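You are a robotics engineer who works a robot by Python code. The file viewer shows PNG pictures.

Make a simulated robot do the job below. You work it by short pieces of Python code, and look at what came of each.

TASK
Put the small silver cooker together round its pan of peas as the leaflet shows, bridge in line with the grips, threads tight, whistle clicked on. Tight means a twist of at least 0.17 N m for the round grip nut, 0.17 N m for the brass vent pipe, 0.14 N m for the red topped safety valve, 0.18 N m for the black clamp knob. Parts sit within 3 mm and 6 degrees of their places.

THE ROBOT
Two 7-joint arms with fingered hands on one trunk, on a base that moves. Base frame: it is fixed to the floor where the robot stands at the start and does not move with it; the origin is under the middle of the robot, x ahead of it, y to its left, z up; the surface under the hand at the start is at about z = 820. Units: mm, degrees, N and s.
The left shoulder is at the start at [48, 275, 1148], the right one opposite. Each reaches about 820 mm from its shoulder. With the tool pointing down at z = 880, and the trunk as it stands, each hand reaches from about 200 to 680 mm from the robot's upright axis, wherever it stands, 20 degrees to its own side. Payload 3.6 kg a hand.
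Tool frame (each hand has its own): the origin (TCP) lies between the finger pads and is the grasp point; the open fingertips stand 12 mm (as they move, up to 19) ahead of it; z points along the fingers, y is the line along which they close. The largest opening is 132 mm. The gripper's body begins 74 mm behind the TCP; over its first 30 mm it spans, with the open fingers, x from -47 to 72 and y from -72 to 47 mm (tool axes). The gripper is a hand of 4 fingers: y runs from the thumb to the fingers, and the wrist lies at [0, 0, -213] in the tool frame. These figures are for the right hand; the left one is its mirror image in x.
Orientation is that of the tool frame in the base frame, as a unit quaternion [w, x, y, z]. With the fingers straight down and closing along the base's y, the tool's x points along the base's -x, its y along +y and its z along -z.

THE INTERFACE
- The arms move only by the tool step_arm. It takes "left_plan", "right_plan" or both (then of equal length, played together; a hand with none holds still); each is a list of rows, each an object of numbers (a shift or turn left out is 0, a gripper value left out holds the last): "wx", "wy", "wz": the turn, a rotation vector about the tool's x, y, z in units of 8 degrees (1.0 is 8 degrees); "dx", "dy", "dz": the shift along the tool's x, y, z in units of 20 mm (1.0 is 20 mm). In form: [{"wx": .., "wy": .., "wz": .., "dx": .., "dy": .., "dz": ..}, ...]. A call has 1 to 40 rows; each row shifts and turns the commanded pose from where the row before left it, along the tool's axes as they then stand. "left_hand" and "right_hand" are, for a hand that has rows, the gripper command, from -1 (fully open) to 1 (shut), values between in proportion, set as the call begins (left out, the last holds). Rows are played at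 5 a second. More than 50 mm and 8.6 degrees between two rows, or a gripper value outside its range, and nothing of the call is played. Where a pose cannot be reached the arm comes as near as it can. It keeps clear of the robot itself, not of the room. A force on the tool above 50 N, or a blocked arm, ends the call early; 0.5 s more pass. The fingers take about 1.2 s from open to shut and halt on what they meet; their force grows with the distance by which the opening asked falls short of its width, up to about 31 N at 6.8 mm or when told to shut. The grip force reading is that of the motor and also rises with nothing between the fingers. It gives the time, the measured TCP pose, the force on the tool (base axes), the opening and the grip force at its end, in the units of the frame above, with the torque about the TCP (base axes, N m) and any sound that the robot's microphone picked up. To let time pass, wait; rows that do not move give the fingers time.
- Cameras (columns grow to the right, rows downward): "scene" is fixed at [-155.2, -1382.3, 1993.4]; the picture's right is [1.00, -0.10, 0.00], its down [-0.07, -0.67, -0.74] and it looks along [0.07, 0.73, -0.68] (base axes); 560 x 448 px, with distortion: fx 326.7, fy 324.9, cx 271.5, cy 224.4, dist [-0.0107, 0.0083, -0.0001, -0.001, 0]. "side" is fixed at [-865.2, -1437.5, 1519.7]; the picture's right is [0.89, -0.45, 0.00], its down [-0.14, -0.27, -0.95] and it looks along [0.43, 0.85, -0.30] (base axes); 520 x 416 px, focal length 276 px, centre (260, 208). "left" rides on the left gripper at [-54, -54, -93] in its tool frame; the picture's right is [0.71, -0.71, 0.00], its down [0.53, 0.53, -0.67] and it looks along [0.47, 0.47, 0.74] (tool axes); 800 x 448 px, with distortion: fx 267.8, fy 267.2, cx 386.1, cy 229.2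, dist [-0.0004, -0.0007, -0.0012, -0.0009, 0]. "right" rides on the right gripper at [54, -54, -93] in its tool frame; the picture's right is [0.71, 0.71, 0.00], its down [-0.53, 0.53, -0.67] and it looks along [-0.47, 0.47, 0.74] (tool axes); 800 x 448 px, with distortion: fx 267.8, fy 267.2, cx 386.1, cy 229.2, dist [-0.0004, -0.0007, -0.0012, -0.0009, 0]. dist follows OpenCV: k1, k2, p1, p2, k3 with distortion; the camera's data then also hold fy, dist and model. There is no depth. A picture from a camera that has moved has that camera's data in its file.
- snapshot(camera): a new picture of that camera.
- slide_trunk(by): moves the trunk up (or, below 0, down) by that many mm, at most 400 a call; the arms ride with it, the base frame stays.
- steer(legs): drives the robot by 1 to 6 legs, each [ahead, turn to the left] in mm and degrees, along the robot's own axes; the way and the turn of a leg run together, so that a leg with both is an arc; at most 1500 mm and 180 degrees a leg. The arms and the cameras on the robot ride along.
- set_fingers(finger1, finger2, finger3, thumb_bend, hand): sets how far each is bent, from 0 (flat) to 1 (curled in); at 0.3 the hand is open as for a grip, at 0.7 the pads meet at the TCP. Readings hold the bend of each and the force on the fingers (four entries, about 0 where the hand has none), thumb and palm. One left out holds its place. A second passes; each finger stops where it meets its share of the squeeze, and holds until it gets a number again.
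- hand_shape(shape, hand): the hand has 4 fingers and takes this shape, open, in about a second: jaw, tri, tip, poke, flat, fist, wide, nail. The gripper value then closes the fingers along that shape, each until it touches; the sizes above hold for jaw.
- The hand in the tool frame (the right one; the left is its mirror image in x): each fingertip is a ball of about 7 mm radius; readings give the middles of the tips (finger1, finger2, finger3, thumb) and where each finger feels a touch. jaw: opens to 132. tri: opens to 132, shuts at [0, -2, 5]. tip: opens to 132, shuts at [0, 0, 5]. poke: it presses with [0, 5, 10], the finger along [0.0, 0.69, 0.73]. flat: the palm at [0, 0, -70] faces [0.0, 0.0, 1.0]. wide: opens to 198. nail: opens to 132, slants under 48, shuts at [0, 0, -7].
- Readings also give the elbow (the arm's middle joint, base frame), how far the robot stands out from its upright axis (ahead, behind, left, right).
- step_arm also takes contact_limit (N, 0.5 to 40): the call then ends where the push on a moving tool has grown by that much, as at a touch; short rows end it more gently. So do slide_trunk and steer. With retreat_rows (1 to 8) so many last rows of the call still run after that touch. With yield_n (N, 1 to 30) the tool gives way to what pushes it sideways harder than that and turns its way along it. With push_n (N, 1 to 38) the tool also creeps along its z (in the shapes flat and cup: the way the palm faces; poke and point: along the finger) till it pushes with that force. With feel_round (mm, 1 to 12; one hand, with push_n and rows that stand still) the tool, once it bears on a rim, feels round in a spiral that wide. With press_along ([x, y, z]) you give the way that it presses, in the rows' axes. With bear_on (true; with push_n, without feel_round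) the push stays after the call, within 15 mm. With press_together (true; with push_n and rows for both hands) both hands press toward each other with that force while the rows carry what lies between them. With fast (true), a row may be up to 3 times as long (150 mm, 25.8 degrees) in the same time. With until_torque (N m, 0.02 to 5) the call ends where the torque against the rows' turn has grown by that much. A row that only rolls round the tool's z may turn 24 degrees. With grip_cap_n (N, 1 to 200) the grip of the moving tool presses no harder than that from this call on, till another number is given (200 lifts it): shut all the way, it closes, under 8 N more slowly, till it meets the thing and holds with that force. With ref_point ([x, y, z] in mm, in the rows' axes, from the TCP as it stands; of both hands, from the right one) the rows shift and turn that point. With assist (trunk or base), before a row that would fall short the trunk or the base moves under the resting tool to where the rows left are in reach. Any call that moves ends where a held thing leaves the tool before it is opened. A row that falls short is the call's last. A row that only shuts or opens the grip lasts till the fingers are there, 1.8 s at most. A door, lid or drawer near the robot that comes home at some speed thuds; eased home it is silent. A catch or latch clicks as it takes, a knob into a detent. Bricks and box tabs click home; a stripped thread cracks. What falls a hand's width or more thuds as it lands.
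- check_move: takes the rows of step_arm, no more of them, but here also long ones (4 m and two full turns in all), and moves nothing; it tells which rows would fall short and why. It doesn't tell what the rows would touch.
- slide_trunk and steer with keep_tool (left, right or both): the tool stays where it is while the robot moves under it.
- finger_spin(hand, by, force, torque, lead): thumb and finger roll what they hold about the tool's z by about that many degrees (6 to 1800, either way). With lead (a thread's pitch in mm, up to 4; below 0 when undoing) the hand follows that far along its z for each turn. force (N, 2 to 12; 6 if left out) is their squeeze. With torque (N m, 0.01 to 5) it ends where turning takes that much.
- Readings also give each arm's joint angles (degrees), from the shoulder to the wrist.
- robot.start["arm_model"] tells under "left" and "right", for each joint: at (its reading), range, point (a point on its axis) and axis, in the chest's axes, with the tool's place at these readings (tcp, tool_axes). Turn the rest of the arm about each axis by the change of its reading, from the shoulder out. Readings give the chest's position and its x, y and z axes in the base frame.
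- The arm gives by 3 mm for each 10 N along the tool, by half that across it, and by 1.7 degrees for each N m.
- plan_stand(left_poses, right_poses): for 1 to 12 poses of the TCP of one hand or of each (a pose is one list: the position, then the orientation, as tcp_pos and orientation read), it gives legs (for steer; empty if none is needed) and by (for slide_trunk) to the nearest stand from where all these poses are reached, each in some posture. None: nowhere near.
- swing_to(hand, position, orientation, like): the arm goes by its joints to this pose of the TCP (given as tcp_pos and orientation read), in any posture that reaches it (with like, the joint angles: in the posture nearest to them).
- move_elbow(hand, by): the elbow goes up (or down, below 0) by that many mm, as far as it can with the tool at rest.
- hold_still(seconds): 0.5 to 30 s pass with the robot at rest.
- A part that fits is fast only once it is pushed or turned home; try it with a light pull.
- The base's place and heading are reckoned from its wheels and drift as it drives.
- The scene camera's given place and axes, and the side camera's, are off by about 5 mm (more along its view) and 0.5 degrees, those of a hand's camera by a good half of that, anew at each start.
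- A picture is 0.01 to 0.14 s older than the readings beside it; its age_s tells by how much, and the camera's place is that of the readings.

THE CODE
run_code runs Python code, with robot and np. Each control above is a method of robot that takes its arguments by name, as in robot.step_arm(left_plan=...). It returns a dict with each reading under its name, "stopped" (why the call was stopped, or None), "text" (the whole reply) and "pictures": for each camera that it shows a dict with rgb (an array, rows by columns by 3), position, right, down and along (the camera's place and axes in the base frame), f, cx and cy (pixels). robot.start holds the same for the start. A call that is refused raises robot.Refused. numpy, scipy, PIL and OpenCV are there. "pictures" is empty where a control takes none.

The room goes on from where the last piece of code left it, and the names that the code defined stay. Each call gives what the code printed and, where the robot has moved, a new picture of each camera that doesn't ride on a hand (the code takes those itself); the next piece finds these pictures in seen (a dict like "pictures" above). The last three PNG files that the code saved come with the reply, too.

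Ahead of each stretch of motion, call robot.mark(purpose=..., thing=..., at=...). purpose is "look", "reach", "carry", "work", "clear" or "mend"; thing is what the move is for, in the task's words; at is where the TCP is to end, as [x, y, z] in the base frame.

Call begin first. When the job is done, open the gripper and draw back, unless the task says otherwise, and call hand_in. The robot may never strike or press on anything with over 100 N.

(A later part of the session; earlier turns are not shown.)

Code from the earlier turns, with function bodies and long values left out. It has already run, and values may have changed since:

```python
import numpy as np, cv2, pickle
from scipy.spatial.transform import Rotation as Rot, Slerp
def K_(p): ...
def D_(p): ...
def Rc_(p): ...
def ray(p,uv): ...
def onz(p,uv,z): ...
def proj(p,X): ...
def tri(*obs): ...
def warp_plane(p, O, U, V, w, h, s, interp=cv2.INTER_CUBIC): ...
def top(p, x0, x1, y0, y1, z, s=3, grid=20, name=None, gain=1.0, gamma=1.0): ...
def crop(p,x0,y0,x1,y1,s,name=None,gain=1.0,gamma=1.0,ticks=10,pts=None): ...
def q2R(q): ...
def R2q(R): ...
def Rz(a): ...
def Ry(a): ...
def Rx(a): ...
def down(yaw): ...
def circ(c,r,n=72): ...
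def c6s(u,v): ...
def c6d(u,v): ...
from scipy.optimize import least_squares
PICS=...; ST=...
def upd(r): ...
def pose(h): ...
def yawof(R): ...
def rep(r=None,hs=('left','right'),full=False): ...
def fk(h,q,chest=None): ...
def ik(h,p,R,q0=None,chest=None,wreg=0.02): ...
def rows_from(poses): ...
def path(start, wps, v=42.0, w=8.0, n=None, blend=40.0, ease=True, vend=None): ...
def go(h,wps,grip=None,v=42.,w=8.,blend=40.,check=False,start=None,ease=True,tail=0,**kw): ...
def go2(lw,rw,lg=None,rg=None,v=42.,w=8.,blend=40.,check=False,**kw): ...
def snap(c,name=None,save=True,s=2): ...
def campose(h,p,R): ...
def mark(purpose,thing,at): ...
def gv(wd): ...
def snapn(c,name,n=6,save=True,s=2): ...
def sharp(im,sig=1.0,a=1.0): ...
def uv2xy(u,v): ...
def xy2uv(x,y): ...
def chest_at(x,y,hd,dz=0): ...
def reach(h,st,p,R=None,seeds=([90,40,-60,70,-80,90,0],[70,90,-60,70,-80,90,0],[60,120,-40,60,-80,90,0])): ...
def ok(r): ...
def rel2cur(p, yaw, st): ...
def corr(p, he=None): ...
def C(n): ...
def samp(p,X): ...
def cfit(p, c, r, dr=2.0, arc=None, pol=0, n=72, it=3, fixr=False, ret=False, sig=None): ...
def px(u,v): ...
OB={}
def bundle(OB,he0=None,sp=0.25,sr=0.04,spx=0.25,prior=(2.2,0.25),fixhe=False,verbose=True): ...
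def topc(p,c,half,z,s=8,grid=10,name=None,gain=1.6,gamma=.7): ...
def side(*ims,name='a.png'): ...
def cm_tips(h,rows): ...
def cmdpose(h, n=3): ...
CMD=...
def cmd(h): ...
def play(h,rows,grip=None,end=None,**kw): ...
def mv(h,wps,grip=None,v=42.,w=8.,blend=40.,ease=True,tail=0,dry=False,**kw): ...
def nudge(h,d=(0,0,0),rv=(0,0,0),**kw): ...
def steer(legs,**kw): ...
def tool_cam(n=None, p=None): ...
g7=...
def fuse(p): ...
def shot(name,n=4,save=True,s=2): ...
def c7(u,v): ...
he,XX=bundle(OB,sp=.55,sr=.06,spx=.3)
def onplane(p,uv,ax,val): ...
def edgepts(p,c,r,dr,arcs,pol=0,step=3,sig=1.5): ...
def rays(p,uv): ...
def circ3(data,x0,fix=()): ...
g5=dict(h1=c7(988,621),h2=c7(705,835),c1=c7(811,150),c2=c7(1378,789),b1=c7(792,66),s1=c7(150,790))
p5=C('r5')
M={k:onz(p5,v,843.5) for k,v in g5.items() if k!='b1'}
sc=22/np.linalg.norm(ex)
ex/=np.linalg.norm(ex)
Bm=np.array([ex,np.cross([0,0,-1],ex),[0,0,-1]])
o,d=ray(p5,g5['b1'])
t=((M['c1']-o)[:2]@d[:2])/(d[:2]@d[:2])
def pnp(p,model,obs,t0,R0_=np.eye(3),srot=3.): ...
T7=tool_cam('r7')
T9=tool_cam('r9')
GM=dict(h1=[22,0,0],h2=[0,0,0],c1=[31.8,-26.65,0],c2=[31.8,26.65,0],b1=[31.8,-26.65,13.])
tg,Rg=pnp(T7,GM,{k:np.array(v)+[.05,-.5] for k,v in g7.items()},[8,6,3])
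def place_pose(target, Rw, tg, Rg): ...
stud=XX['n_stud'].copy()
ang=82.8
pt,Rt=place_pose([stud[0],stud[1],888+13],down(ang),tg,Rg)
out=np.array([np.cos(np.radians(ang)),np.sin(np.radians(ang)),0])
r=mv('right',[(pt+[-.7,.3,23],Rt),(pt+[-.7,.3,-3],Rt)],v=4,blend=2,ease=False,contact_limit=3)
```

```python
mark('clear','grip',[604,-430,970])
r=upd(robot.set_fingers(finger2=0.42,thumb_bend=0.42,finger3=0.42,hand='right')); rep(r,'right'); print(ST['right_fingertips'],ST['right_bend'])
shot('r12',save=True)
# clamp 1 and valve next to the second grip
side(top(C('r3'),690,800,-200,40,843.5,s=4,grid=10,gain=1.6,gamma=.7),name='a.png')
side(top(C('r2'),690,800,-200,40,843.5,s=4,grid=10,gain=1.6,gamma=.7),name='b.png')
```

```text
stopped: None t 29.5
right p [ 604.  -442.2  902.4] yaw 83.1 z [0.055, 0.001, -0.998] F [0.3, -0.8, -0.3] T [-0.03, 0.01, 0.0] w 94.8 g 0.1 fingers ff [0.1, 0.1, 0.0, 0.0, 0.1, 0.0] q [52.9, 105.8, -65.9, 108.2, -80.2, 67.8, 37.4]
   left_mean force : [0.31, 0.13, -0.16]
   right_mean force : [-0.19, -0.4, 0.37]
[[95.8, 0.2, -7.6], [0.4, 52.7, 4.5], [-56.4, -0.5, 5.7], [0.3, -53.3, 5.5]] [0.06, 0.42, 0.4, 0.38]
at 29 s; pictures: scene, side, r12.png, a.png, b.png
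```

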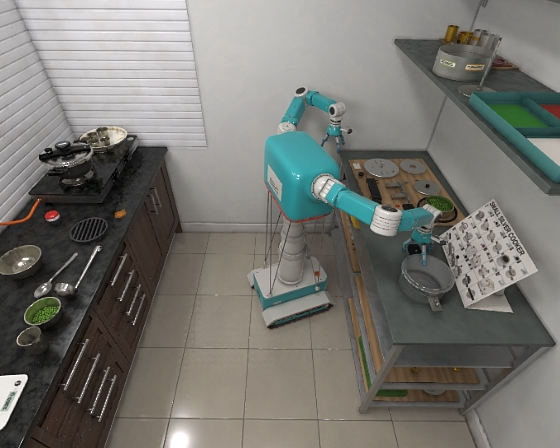

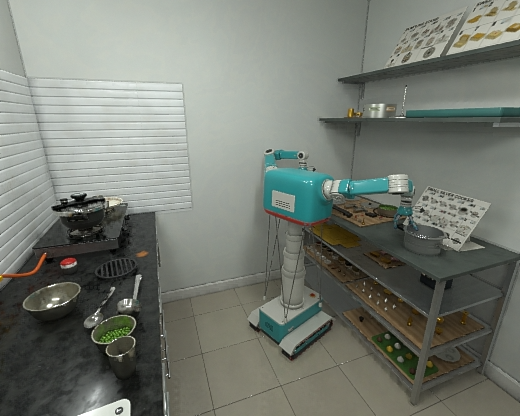

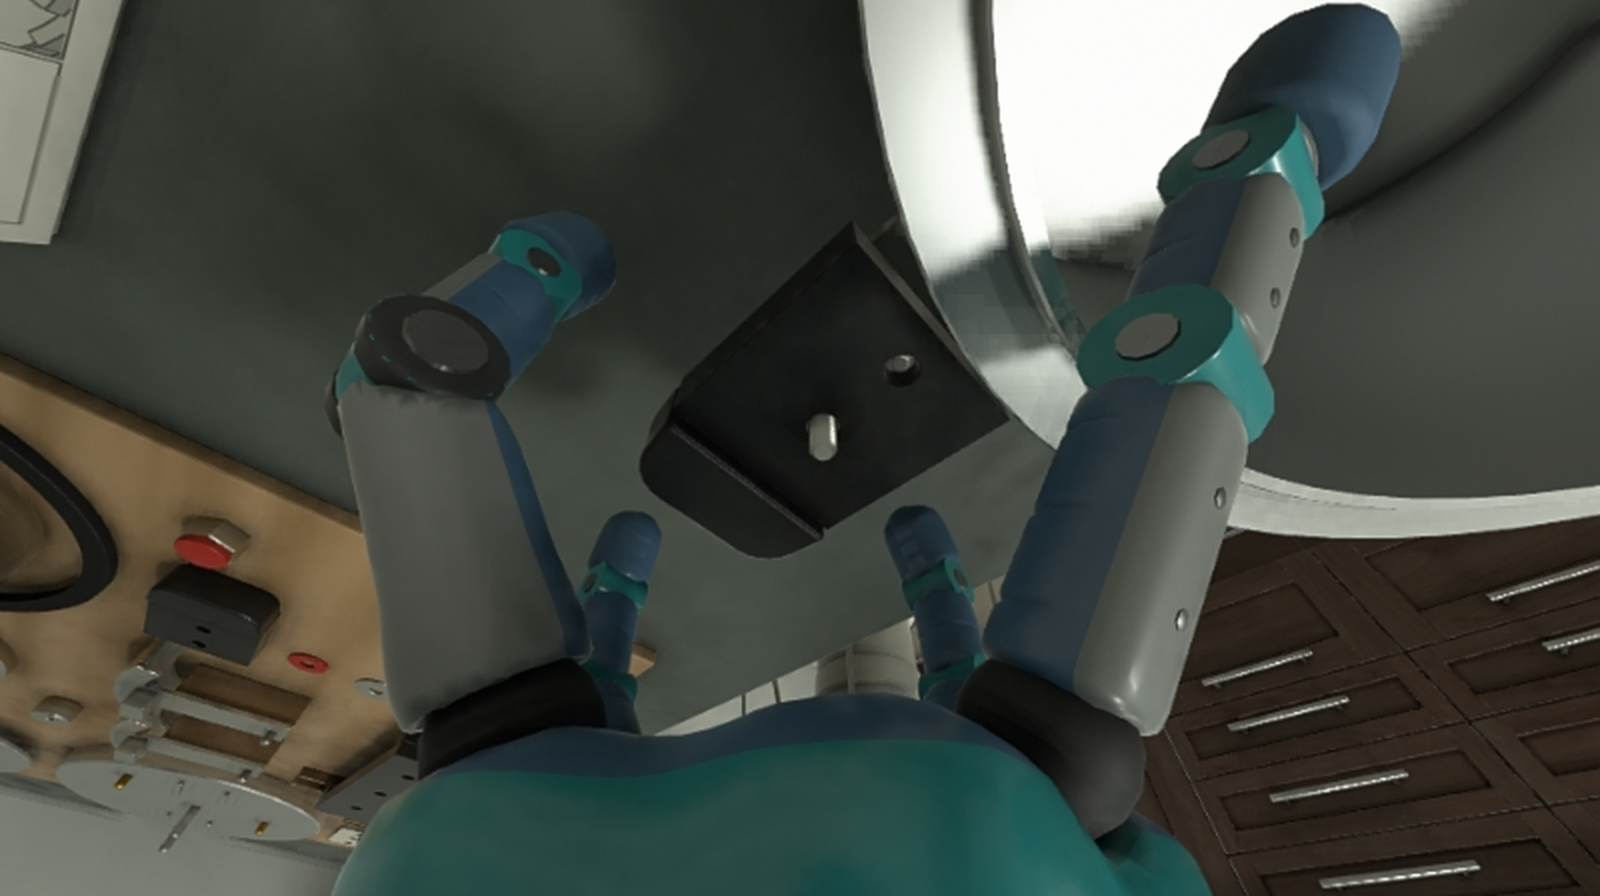

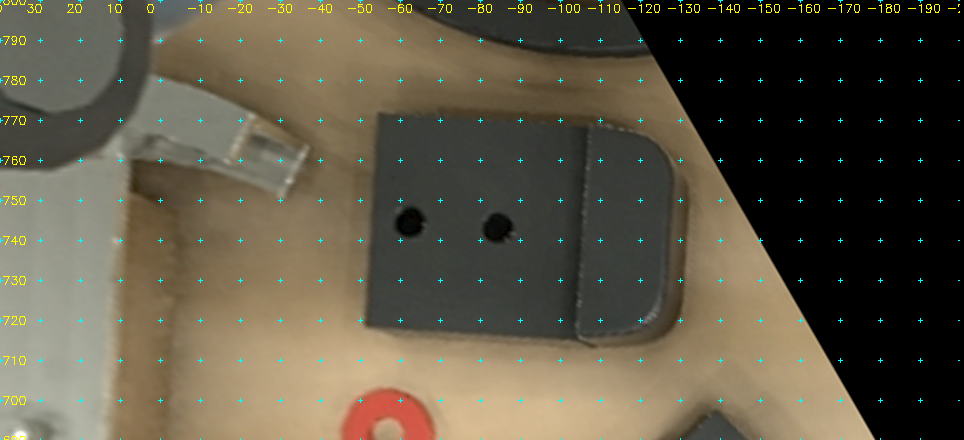

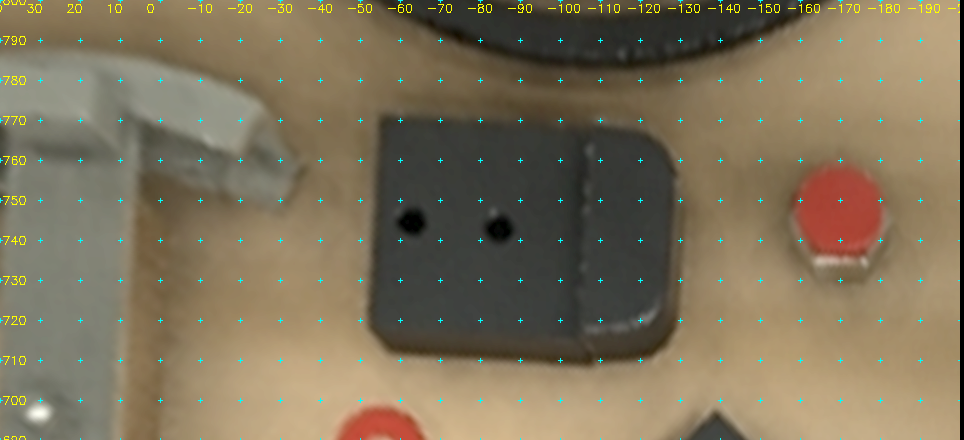

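```python
d=XX['B2']-XX['B1']; angB=np.degrees(np.arctan2(d[1],d[0])); print(angB)
uB=d/np.linalg.norm(d); uB[2]=0; gB=XX['B2']+6*uB
mark('reach','grip',[gB[0],gB[1],895])
p,R=cmd('right')
r=mv('right',[(p+[0,3,60],R),([690,-230,965],down(87)),([gB[0],gB[1],895],down(87.3))],blend=[20,70]); rep(r,'right')
r=upd(robot.set_fingers(finger1=0.445,finger2=0.51,thumb_bend=0.51,finger3=0.45,hand='right')); print(ST['right_fingertips'],ST['right_bend'])
shot('r13')
```

```text
-92.79538996973339
   -> off target by [ 1.94  1.85 -1.5 ] [-0.08 -0.08 -0.22]
stopped: None t 32.5
right p [744.7 -88.6 893.5] yaw 87.1 z [0.001, -0.001, -1.0] F [0.1, 0.2, 0.3] T [0.0, -0.01, 0.0] w 94.8 g 0.0 fingers ff [0.0, 0.0, 0.0, 0.0, 0.0, 0.1] q [79.2, 40.5, -66.8, 64.3, -95.3, 89.8, 55.7]
   right joints allow a turn about the tool's z of : [120.0, -220.0]
[[76.7, -0.3, 4.8], [-0.4, 39.3, 5.1], [-47.9, -0.1, 4.2], [-0.3, -37.7, 4.1]] [0.26, 0.51, 0.45, 0.51]
at 34 s; pictures: scene, side, r13.png
```

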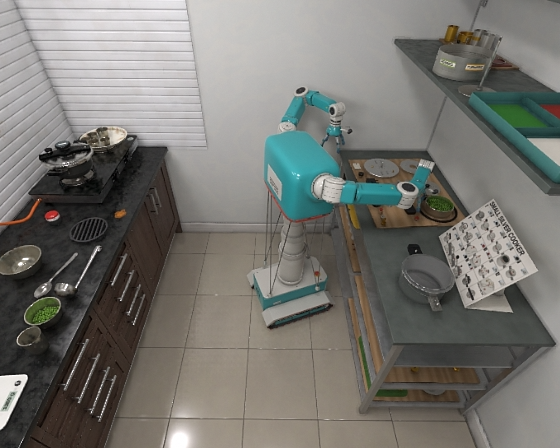

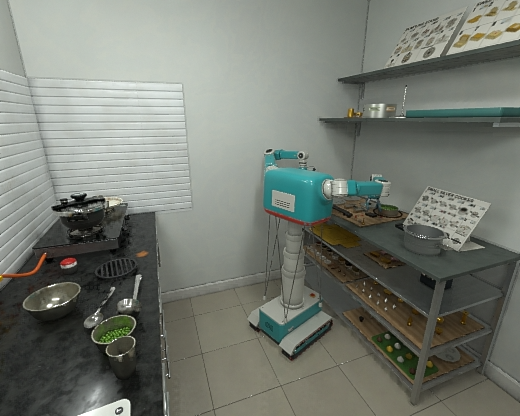

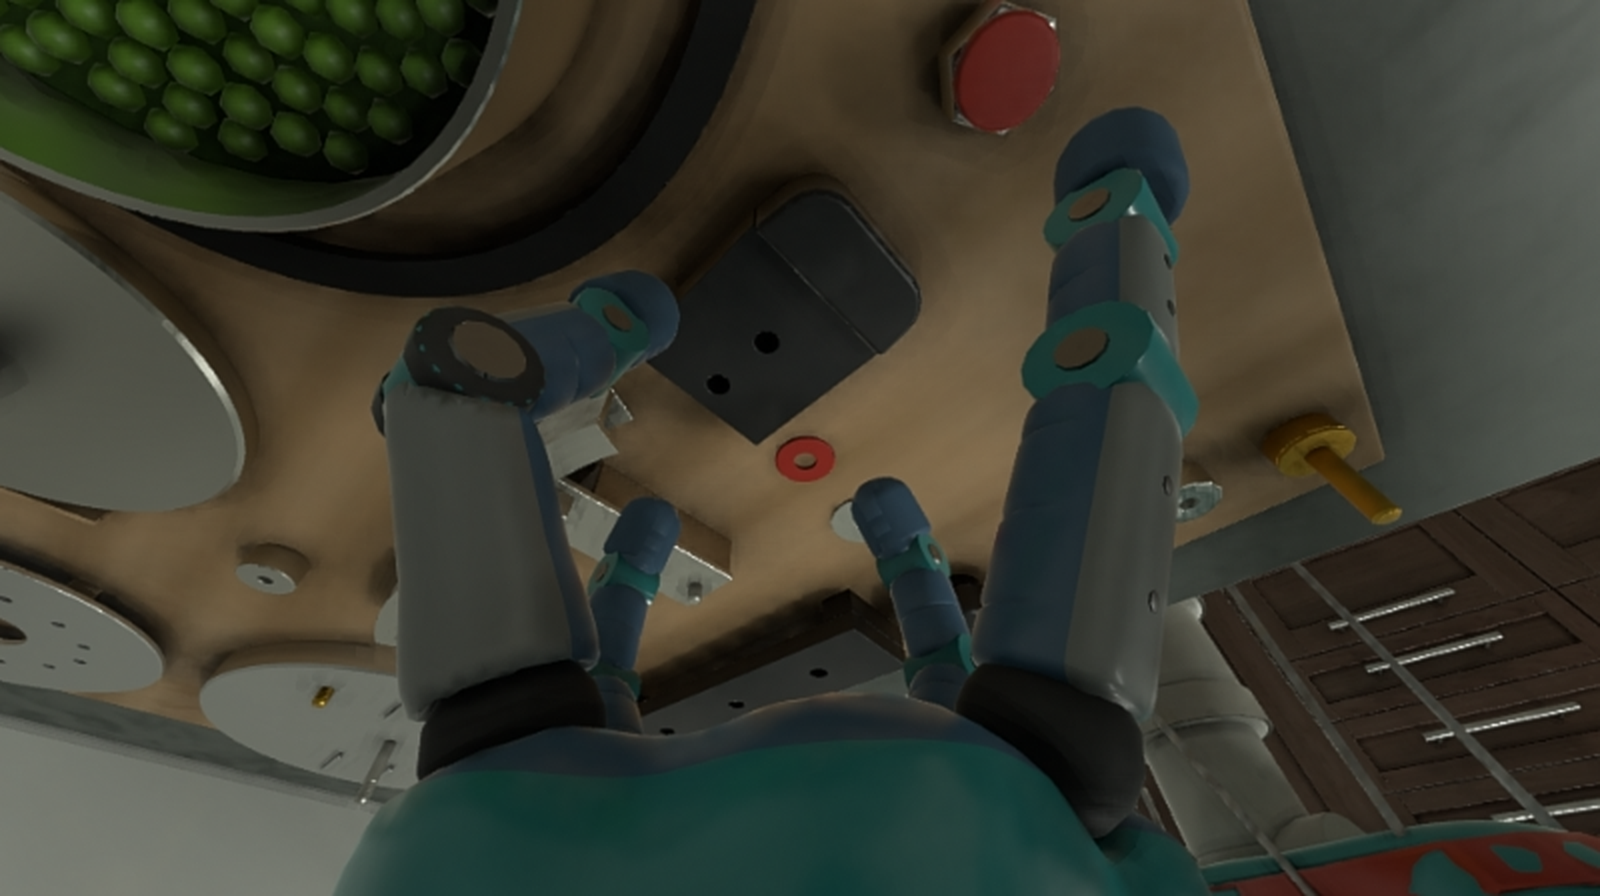

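```python
print(PICS['r13']['tp'][0]-CMD['right'][0], pose('right')[0]-CMD['right'][0])
p=C('r13')
for k in('B1','B2'):
    f=cfit(p,[XX[k][0],XX[k][1],843.5],3.9,dr=2); print(k,f['c'],f['c']-XX[k],f['r']); OB[k]['r13']=f['uv']
f=cfit(p,XX['seal'],12,dr=2.5); print(f['c']-XX['seal'],f['r']); OB['seal']['r13']=f['uv']
top(p,690,900,-200,20,837,s=4,grid=10,gain=1.8,gamma=.7,name='a.png')
r=upd(robot.set_fingers(finger1=0.445,hand='right')); print(ST['right_fingertips'],ST['right_bend'],pose('right')[0]-CMD['right'][0])
```

```text
[ 1.    1.71 -1.42] [ 1.84  1.45 -1.4 ]
B1 [744.83 -62.04 843.5 ] [ 0.74  1.18 -0.99] 3.6775674202143223
B2 [743.38 -83.9  843.5 ] [0.33 0.57 0.18] 3.731162648918461
[1.06 0.33 0.  ] 12.132902260528502
[[52.6, 0.0, 5.2], [-0.4, 39.3, 5.1], [-47.9, -0.1, 4.2], [-0.3, -37.7, 4.1]] [0.43, 0.51, 0.45, 0.51] [ 1.84  1.55 -1.4 ]
at 35 s; pictures: scene, side, a.png
```

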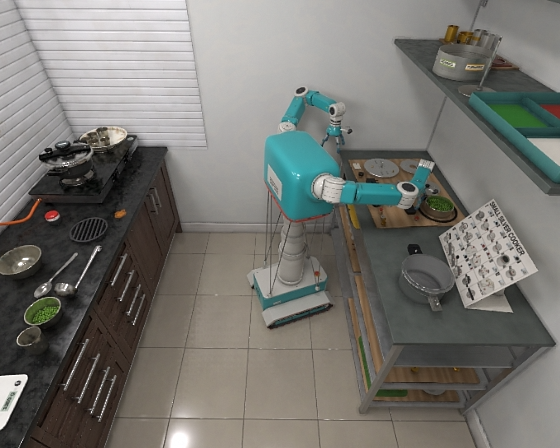

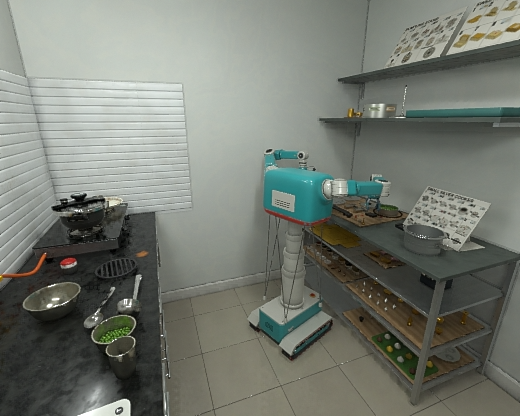

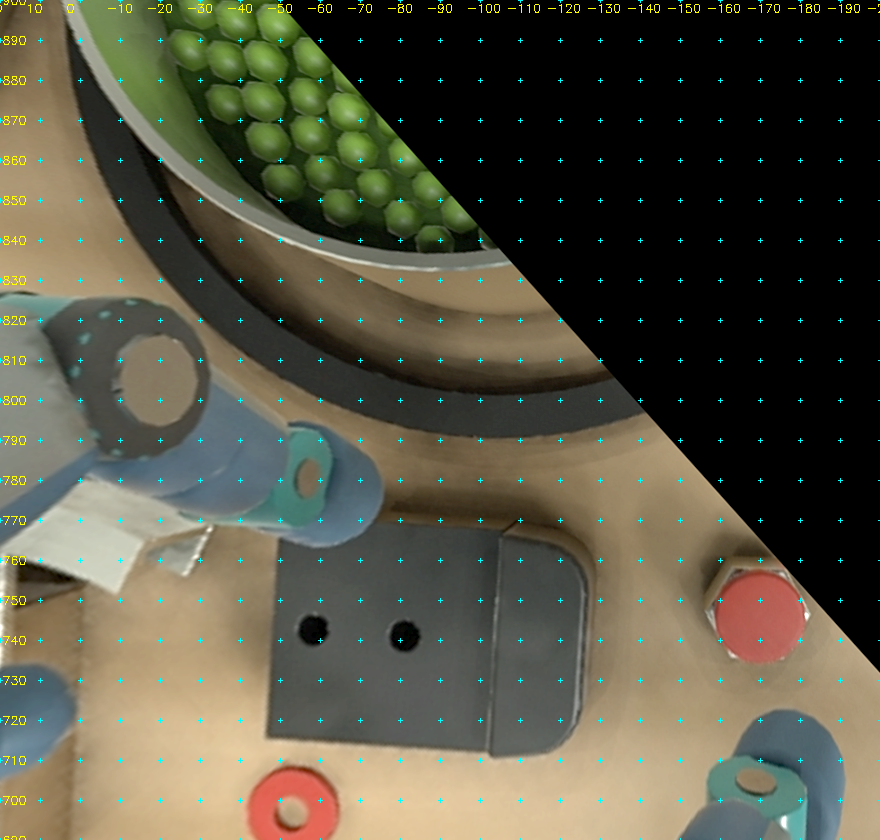

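```python
tgt=np.array([gB[0]-.7,gB[1]-.8,845.2]); mark('reach','grip',tgt)
r=mv('right',[(tgt+[0,0,14],down(87.3)),(tgt,down(87.3))],v=6,contact_limit=4); rep(r,'right')
if not r['stopped']:
    r=upd(robot.set_fingers(finger2=0.7,thumb_bend=0.7,hand='right')); rep(r,'right'); print(ST['right_fingertips'],ST['right_bend'])
shot('r14')
```

```text
-> off target by [-0.16  0.75  0.6 ] [-0.08 -0.08 -0.22]
stopped: None t 37.8
right p [741.9 -90.5 845.8] yaw 87.1 z [0.001, -0.001, -1.0] F [-0.4, 0.2, -0.3] T [0.0, 0.0, 0.03] w 47.8 g 0.1 fingers ff [0.0, 0.1, 0.1, 0.0, 0.0, 0.0] q [75.2, 38.9, -68.4, 63.2, -97.5, 85.2, 55.2]
   right joints allow a turn about the tool's z of : [120.0, -220.0]
stopped: None t 38.9
right p [741.6 -90.3 848.7] yaw 86.9 z [0.003, -0.0, -1.0] F [1.5, -0.1, 6.1] T [-0.03, 0.22, 0.0] w 39.6 g 9.1 fingers ff [0.0, 9.5, 0.1, 0.1, 8.6, 0.0] q [75.5, 39.0, -68.2, 63.0, -97.3, 85.5, 55.0]
   left_mean force : [-0.14, 0.04, 0.14]
   right_mean force : [1.05, -0.1, 3.32]
   right_touch : [None, [-0.1, 38.5, 14.2], None, [0.4, -17.4, 11.7]]
[[49.5, -0.5, 5.3], [0.1, 41.6, 12.3], [-47.9, -0.1, 4.2], [0.8, -21.0, 11.7]] [0.44, 0.47, 0.45, 0.69]
at 39 s; pictures: scene, side, r14.png
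```

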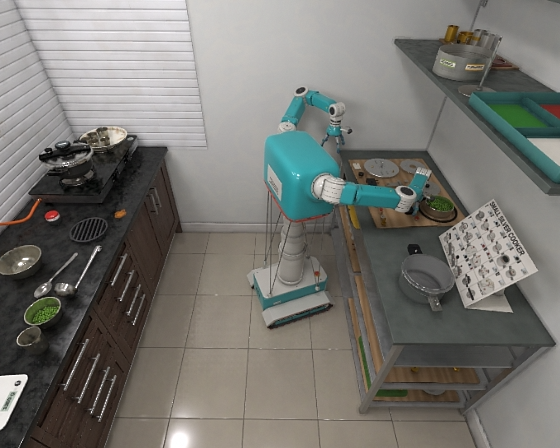

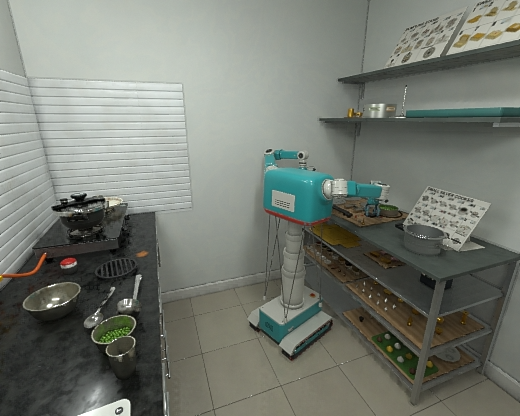

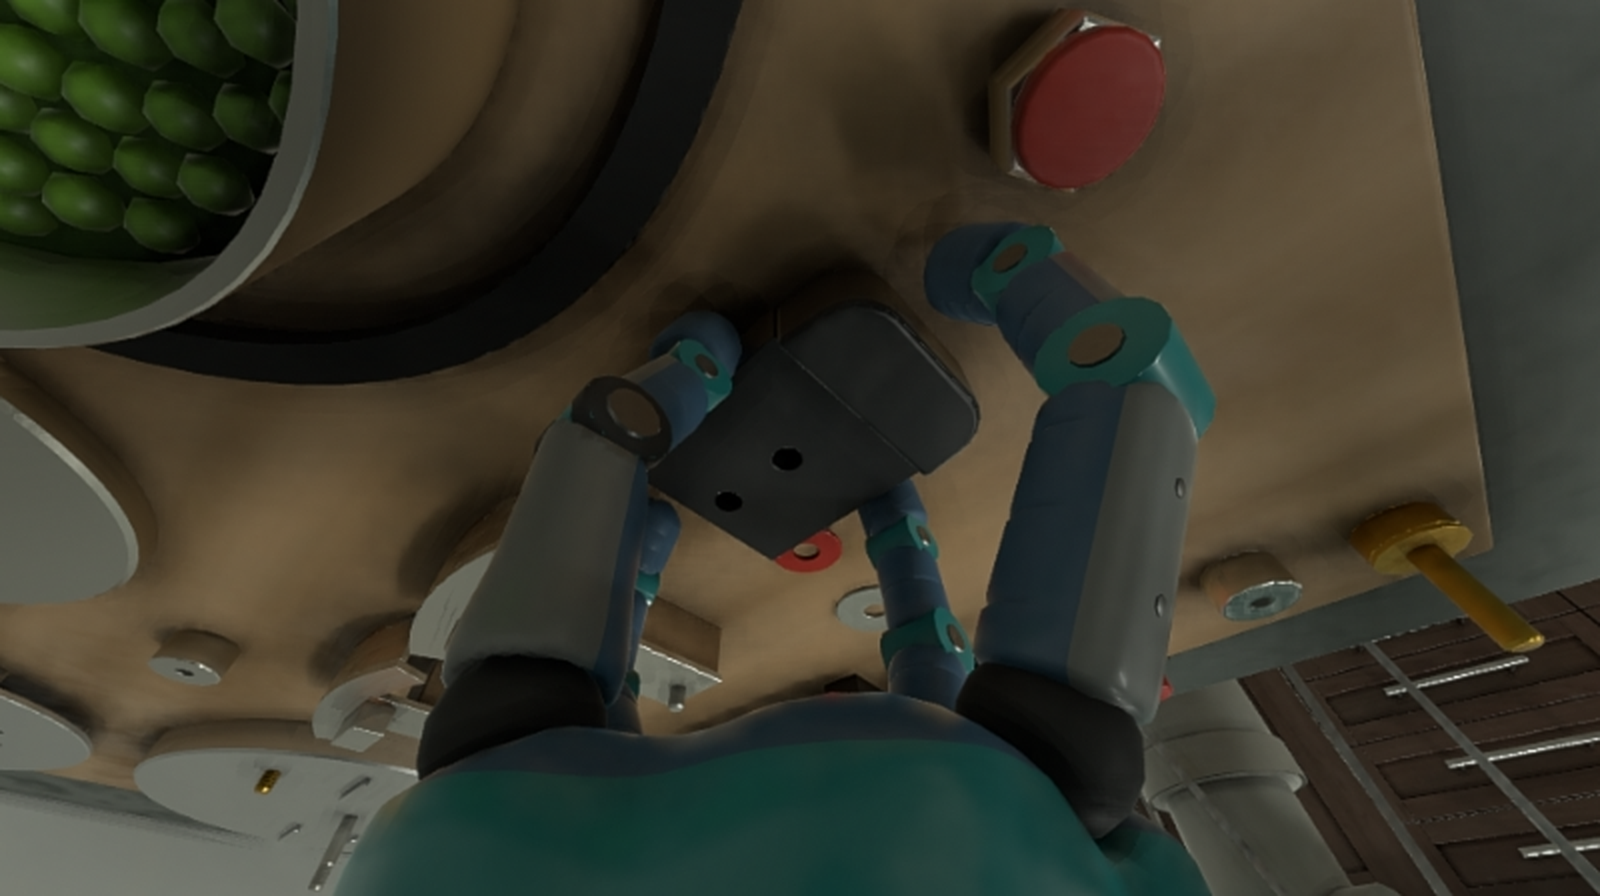

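```python
mark('carry','grip',[580,-672,978])
p,R=cmd('right')
r=mv('right',[(p+[0,0,50],R),([700,-200,985],down(86)),([580,-672,978],down(83))],blend=[15,60]); rep(r,'right')
r=upd(robot.set_fingers(finger3=0.04,hand='right')); rep(r,'right'); print(ST['right_fingertips'],ST['right_bend'])
shot('r15')
```

```text
-> off target by [-1.1  0.1  2.4] [0.09 0.08 0.19]
stopped: None t 43.1
right p [ 578.9 -671.9  980.4] yaw 83.2 z [-0.001, 0.001, -1.0] F [-0.5, 0.2, -1.5] T [0.01, -0.01, 0.01] w 39.7 g 7.5 fingers ff [0.0, 7.6, 0.1, 0.0, 7.6, 0.0] q [45.3, 111.9, -64.7, 66.5, -62.5, 80.7, -11.5]
   right_touch : [None, [-0.2, 36.4, 13.6], None, [-0.2, -18.4, 10.8]]
   right joints allow a turn about the tool's z of : [180.0, -160.0]
stopped: None t 44.1
right p [ 579.  -671.6  980.4] yaw 83.2 z [-0.001, 0.001, -1.0] F [0.7, -0.3, 0.2] T [0.02, -0.04, 0.03] w 39.7 g 7.4 fingers ff [0.0, 7.6, 0.0, 0.1, 7.6, 0.0] q [45.3, 111.9, -64.7, 66.6, -62.5, 80.7, -11.3]
   left_mean force : [0.07, 0.1, 0.23]
   right_mean force : [0.08, 0.2, -0.62]
   right_touch : [None, [-0.4, 35.8, 13.4], None, [0.4, -17.8, 12.6]]
[[49.5, -0.5, 5.3], [0.1, 39.7, 13.3], [-87.0, 0.0, -4.0], [0.2, -21.9, 12.5]] [0.44, 0.48, 0.16, 0.69]
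at 44 s; pictures: scene, side, r15.png
```

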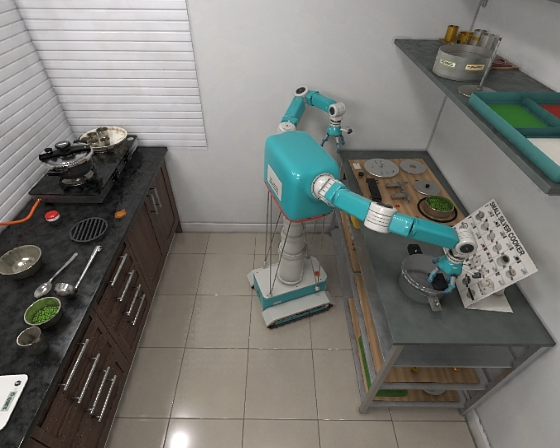

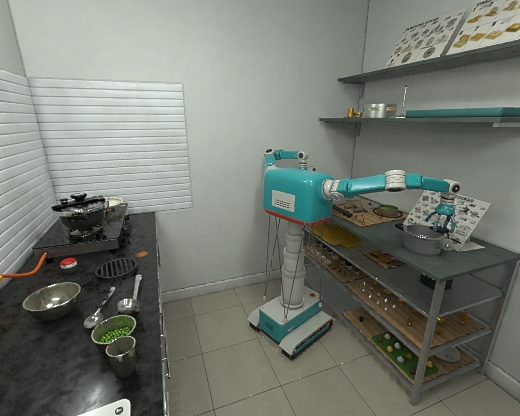

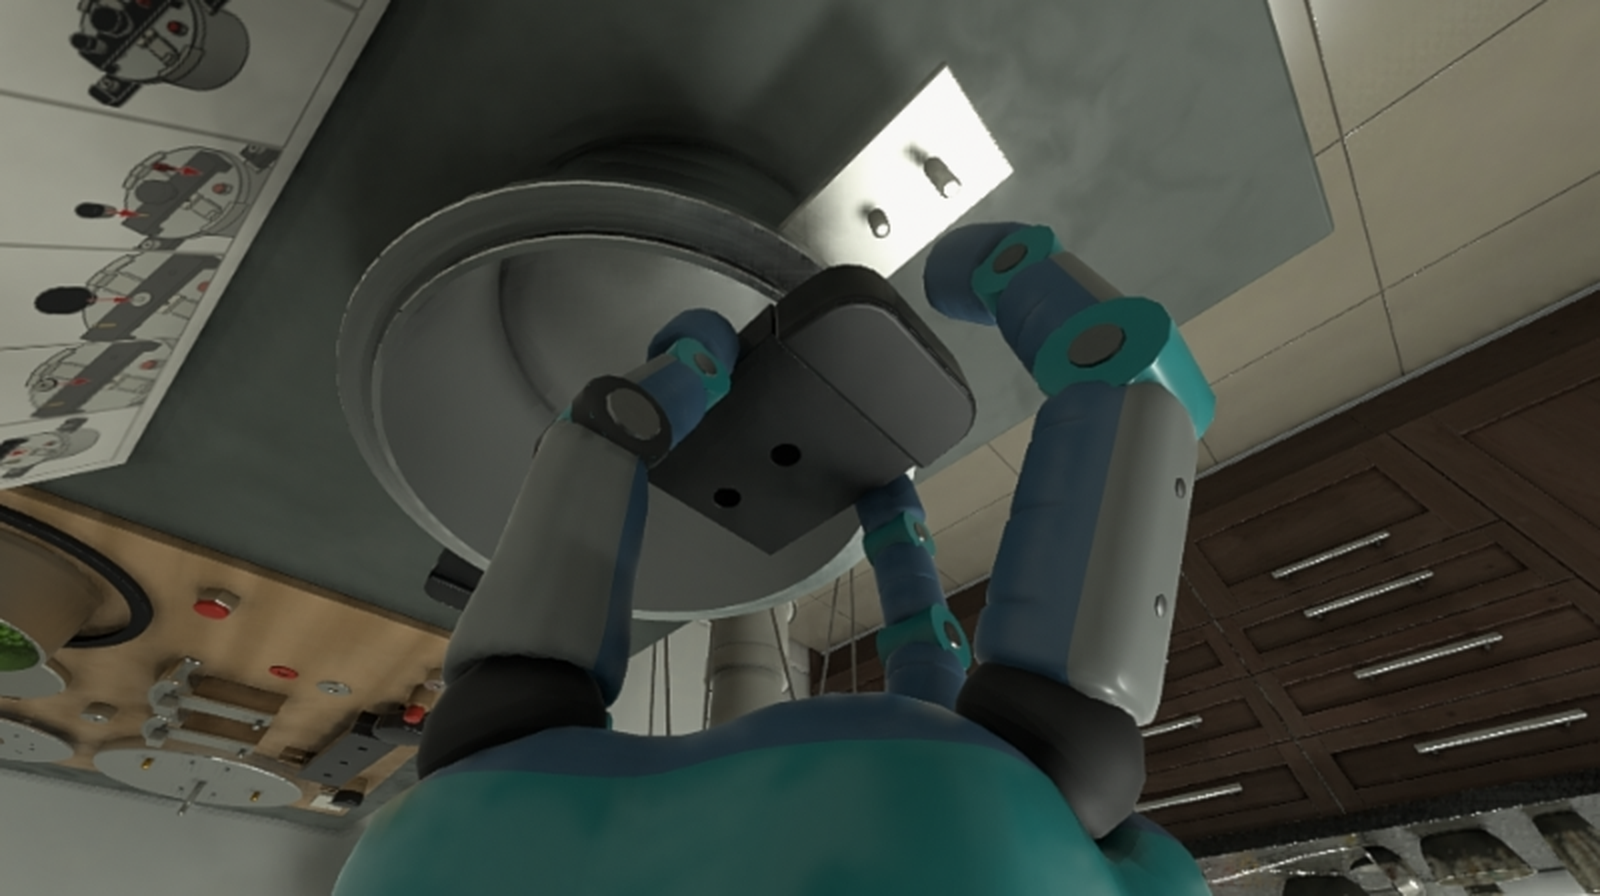

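```python
crop(PICS['r15'],410,25,520,140,10,'a.png',gain=1.0,gamma=1.,ticks=5)
crop(PICS['r15'],315,125,500,285,8,'b.png',gain=2.2,gamma=.7,ticks=10)
crop(PICS['r12'],380,160,480,250,12,'c.png',gain=2.,gamma=.7,ticks=5)
```

```text
at 44 s; pictures: a.png, b.png, c.png
```

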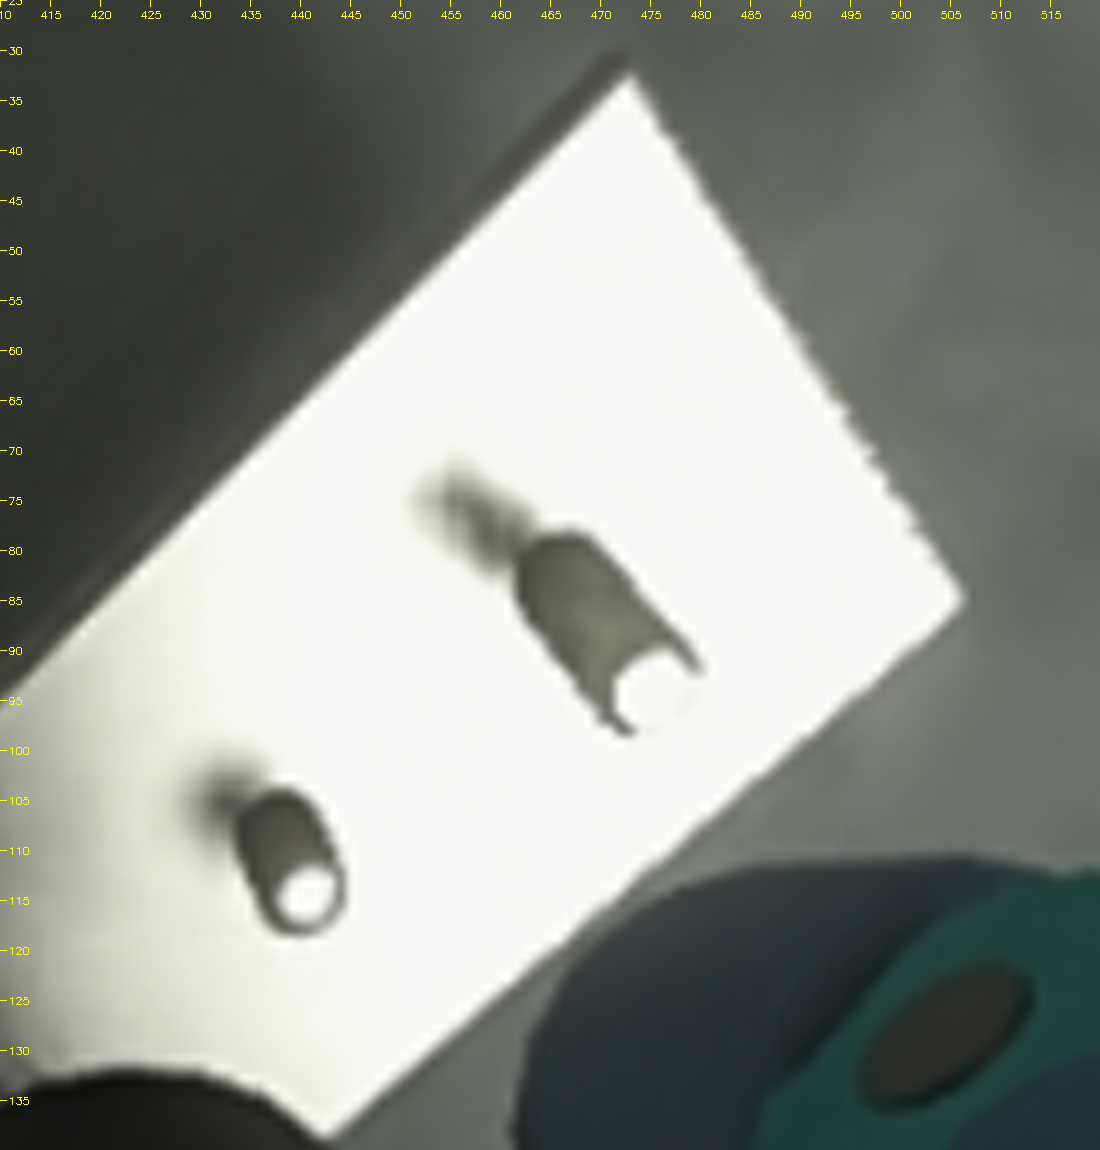

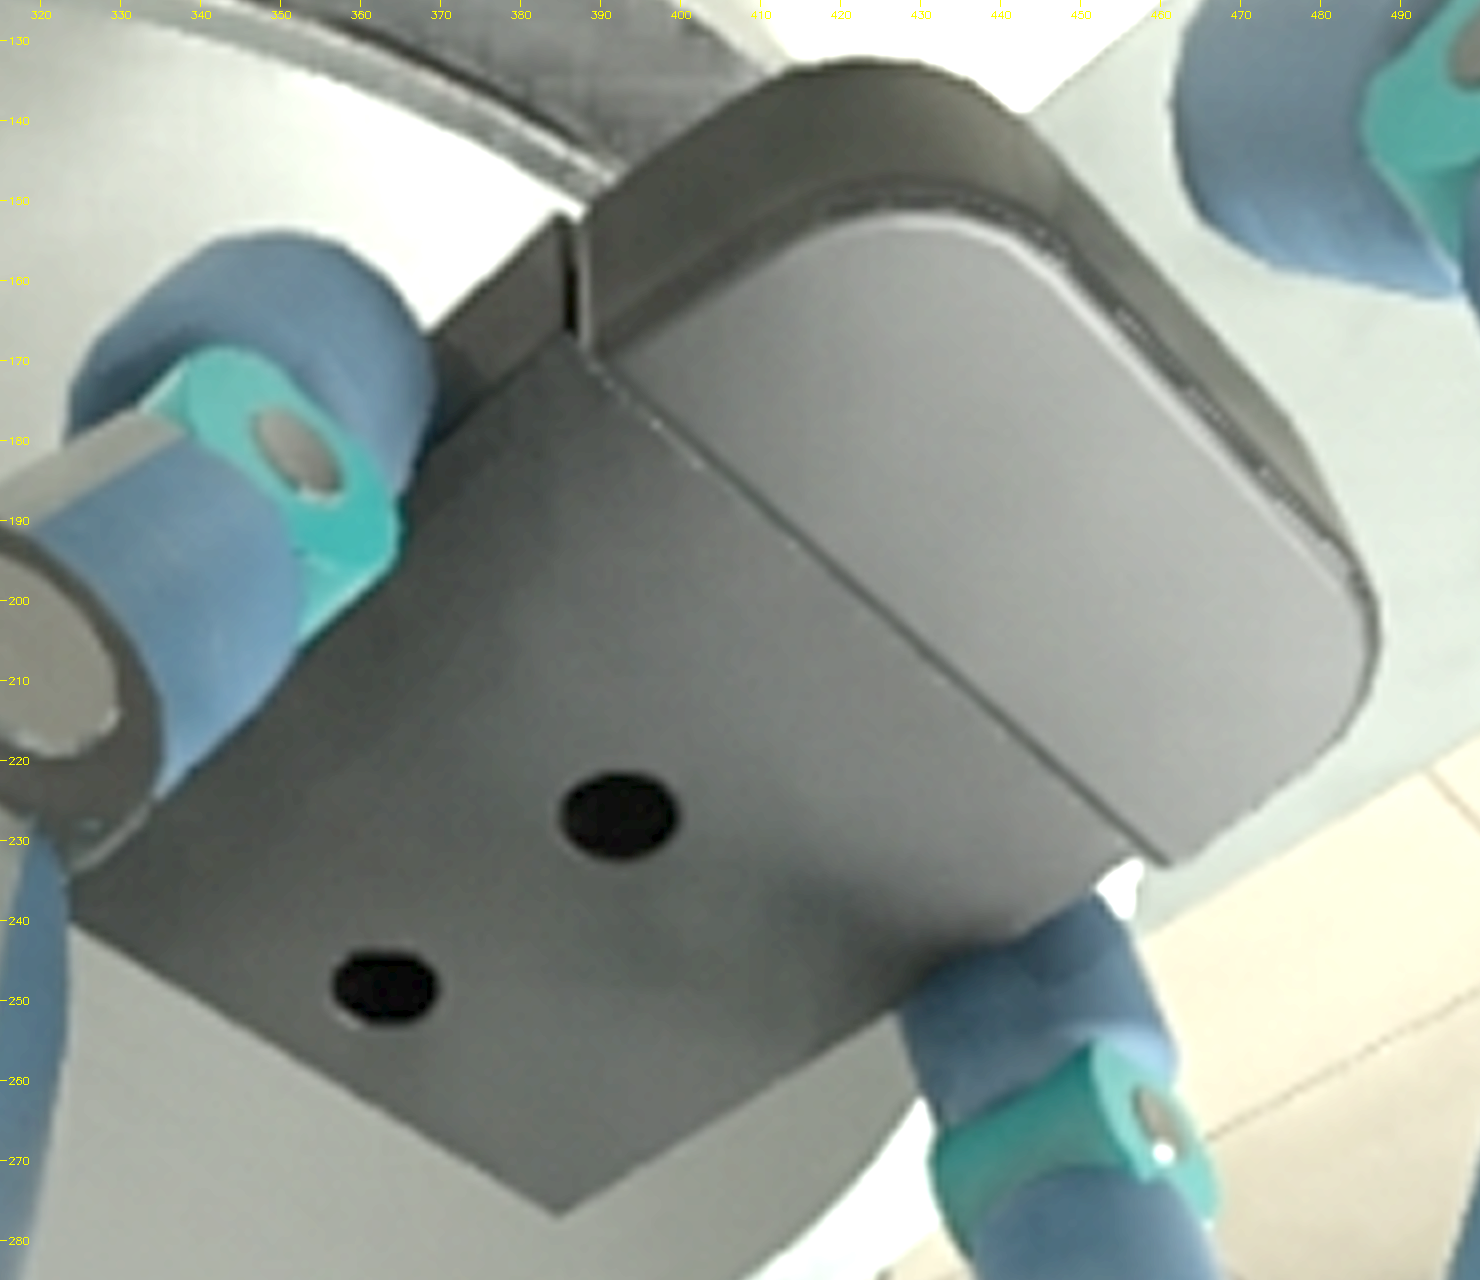

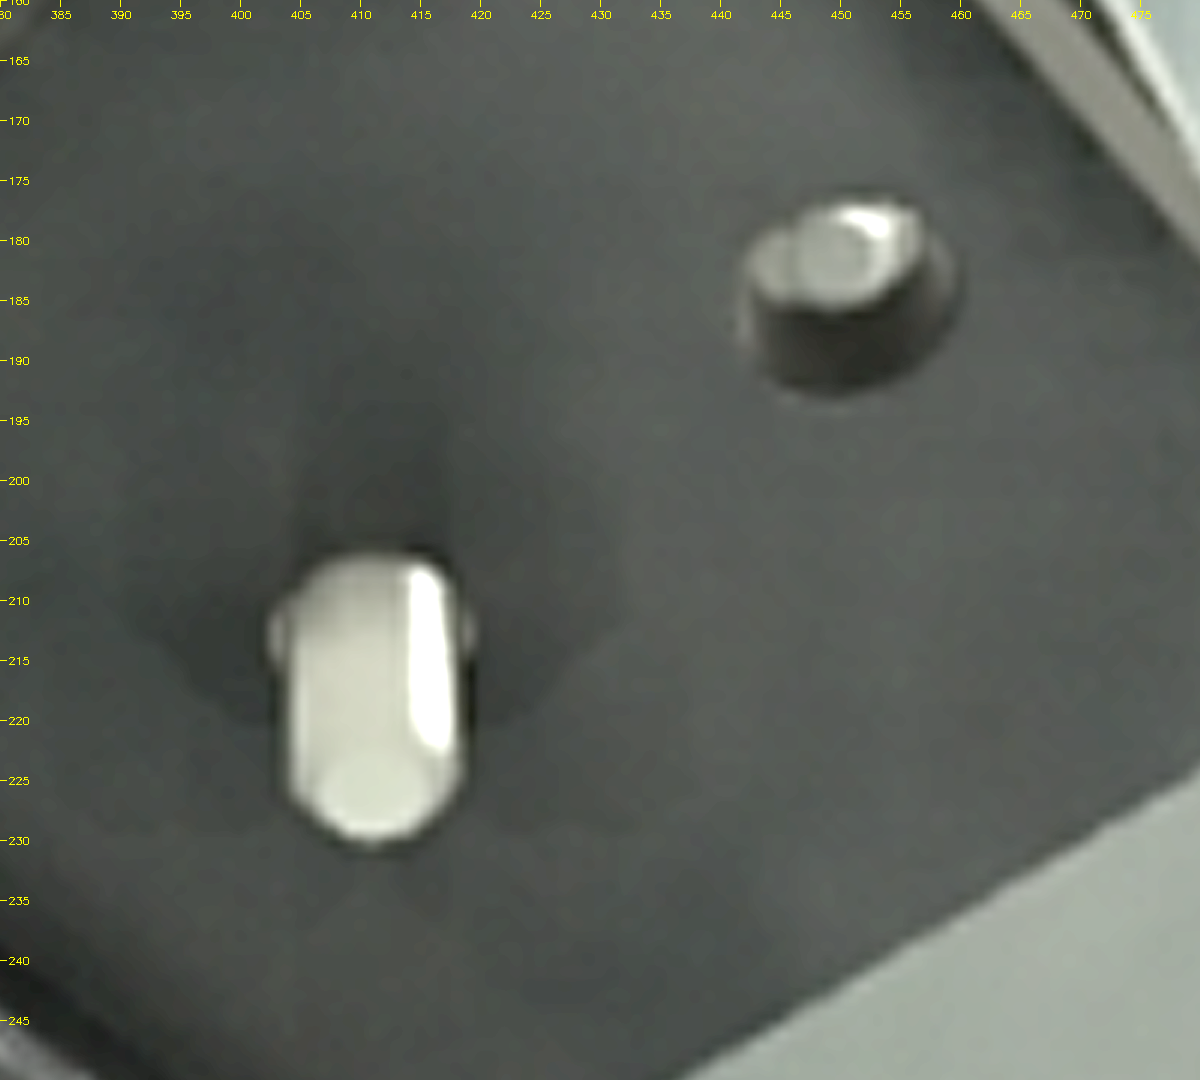

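```python
OB['n_stud']['r12']=np.array([411.05,226.3]); OB['n_pin']['r12']=np.array([449.5,181.6])
he2,X2=bundle({k:OB[k] for k in('n_stud','n_pin','n_cor','seal','washer','nut','A1','A2')},sp=.55,sr=.06,spx=.3,fixhe=True)
zs,zp,zb=X2['n_stud'][2],X2['n_pin'][2],X2['n_cor'][2]
p=C('r15'); fs=onz(p,(475.5,94.3),zs); fp=onz(p,(440.6,114.6),zp)
print('far',fs,fp,np.linalg.norm((fs-fp)[:2]),np.degrees(np.arctan2(*(fs-fp)[1::-1])))
print('bases',onz(p,(466.3,82.8),zb),onz(p,(437.9,108.3),zb),'corners',onz(p,(473.1,32.4),zb),onz(p,(506.4,85),zb))
d=X2['n_stud']-fs; print('axis',np.degrees(np.arctan2(d[1],d[0])),np.linalg.norm(d),(X2['n_stud']+fs)/2)
def c8(u,v): return np.array([315+u/8,125+v/8])
T=tool_cam('r15')
GM.update(s2=[-22,26.65,0],s2b=[-22,26.65,12.5],c1=[31.8,-26.65,0])
o15=dict(h2=c8(619,815),h1=c8(386,987),c1=c8(558,1219),s2=c8(566,334),s2b=c8(558,211))
tg,Rg=pnp(T,GM,o15,[-6,10,6],Rz(180))
print(PICS['r15']['tp'][0]-CMD['right'][0])
```

```text
he [0. 0. 0. 0. 0. 0.] sd [2.2  2.2  2.2  0.25 0.25 0.25] rms px 0.12007073383933621
  pose r12 [-0.46 -0.12  0.01  0.   -0.01  0.  ]
  pose r13 [ 0.6   0.2  -0.03 -0.01  0.02  0.  ]
  pose r2 [ 0.21 -0.08 -0.23  0.    0.01  0.  ]
  pose r3 [-0.13 -0.09  0.16  0.   -0.    0.  ]
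  pose r4 [ 0.32  0.39  0.01 -0.02  0.01 -0.  ]
  pose r5 [-0.27 -0.03  0.56  0.    0.    0.  ]
  pose r6 [ 0.2  -0.86 -0.03  0.02  0.    0.01]
  pose r7 [-0.26 -0.08 -0.46  0.   -0.02 -0.  ]
  pose r8 [-0.18  0.17 -0.13  0.01 -0.05  0.04]
  pose r9 [ 0.13 -0.07 -0.17 -0.02  0.01 -0.04]
   n_stud [ 597.81 -450.08  909.49]
   n_pin [ 594.78 -471.88  897.52]
   n_cor [ 619.66 -435.81  888.15]
   seal [692.29 -49.73 830.83]
   washer [647.99 -41.89 831.68]
   nut [ 570.9  -141.83  842.38]
   A1 [ 671.56 -150.84  843.24]
   A2 [ 656.2  -135.05  843.33]
far [ 560.33 -727.96  909.49] [ 563.45 -706.09  897.52] 22.09808610184884 -98.11020247257105
bases [ 561.34 -728.16  888.15] [ 564.36 -706.44  888.15] corners [ 578.04 -747.44  888.15] [ 540.56 -742.86  888.15]
axis 82.31827980234142 280.3964650248144 [ 579.07 -589.02  909.49]
   pnp t [-5.96  8.89  6.06] rot [-2.26  0.22  0.29] res px 0.5
[-1.2   1.02  1.6 ]
at 44 s; pictures: none, as the robot has not moved
```

```python
r=upd(robot.set_fingers(finger3=0.0,hand='right')); print(ST['right_fingertips'],ST['right_finger forces'])
shot('r16',save=False); T=tool_cam('r16')
for k,x in(('h1',-28),('h2',-6)):
    f=cfit(T,[x,9,6],3.9,dr=1.5); print(k,f['uv']-o15[k])
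tg,Rg=pnp(T,GM,o15,[-6,10,6],Rz(180),srot=.4)
Rg=Rz(180.3)
pt,Rt=place_pose([560.8,-728.0,887+12.5],down(82.2+180),tg,Rg); print(pt,yawof(Rt),Rt[:,2])
pt=pt-np.array([-.8,.5,1.0])
out=-np.array([np.cos(np.radians(82.2)),np.sin(np.radians(82.2)),0])
mark('carry','grip',pt)
r=mv('right',[(pt+out*7+[0,0,62],Rt),(pt+out*5+[0,0,38],Rt),(pt+[0,0,28],Rt)],v=22,blend=[15,5]); rep(r,'right')
shot('r17'); print(PICS['r17']['tp'][0]-CMD['right'][0])
```

```text
[[49.5, -0.5, 5.3], [0.1, 39.7, 13.3], [-97.3, 0.3, -11.0], [0.2, -21.9, 12.5]] [0.0, 7.6, 0.1, 0.0, 7.6, 0.1]
h1 [-0.08  0.12]
h2 [0.03 0.19]
   pnp t [-6.39  9.24  6.71] rot [-0.8  -0.13  0.19] res px 0.74
[ 569.12 -735.54  906.21] 82.49999999999997 [ 0.  0. -1.]
   -> off target by [-0.62 -0.26 -0.01] [0.09 0.08 0.21]
stopped: None t 46.7
right p [ 569.3 -736.3  933.2] yaw 82.7 z [-0.001, 0.002, -1.0] F [0.4, -0.1, -1.8] T [-0.03, 0.0, -0.02] w 39.7 g 7.6 fingers ff [0.0, 7.6, 0.1, 0.0, 7.5, 0.0] q [39.9, 102.9, -67.2, 45.9, -58.5, 79.4, -26.1]
   right_touch : [None, [-0.3, 35.9, 12.8], None, [-0.3, -18.4, 12.3]]
   right joints allow a turn about the tool's z of : [200.0, -140.0]
[-0.27  0.12 -0.56]
at 47 s; pictures: scene, side, r17.png
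```

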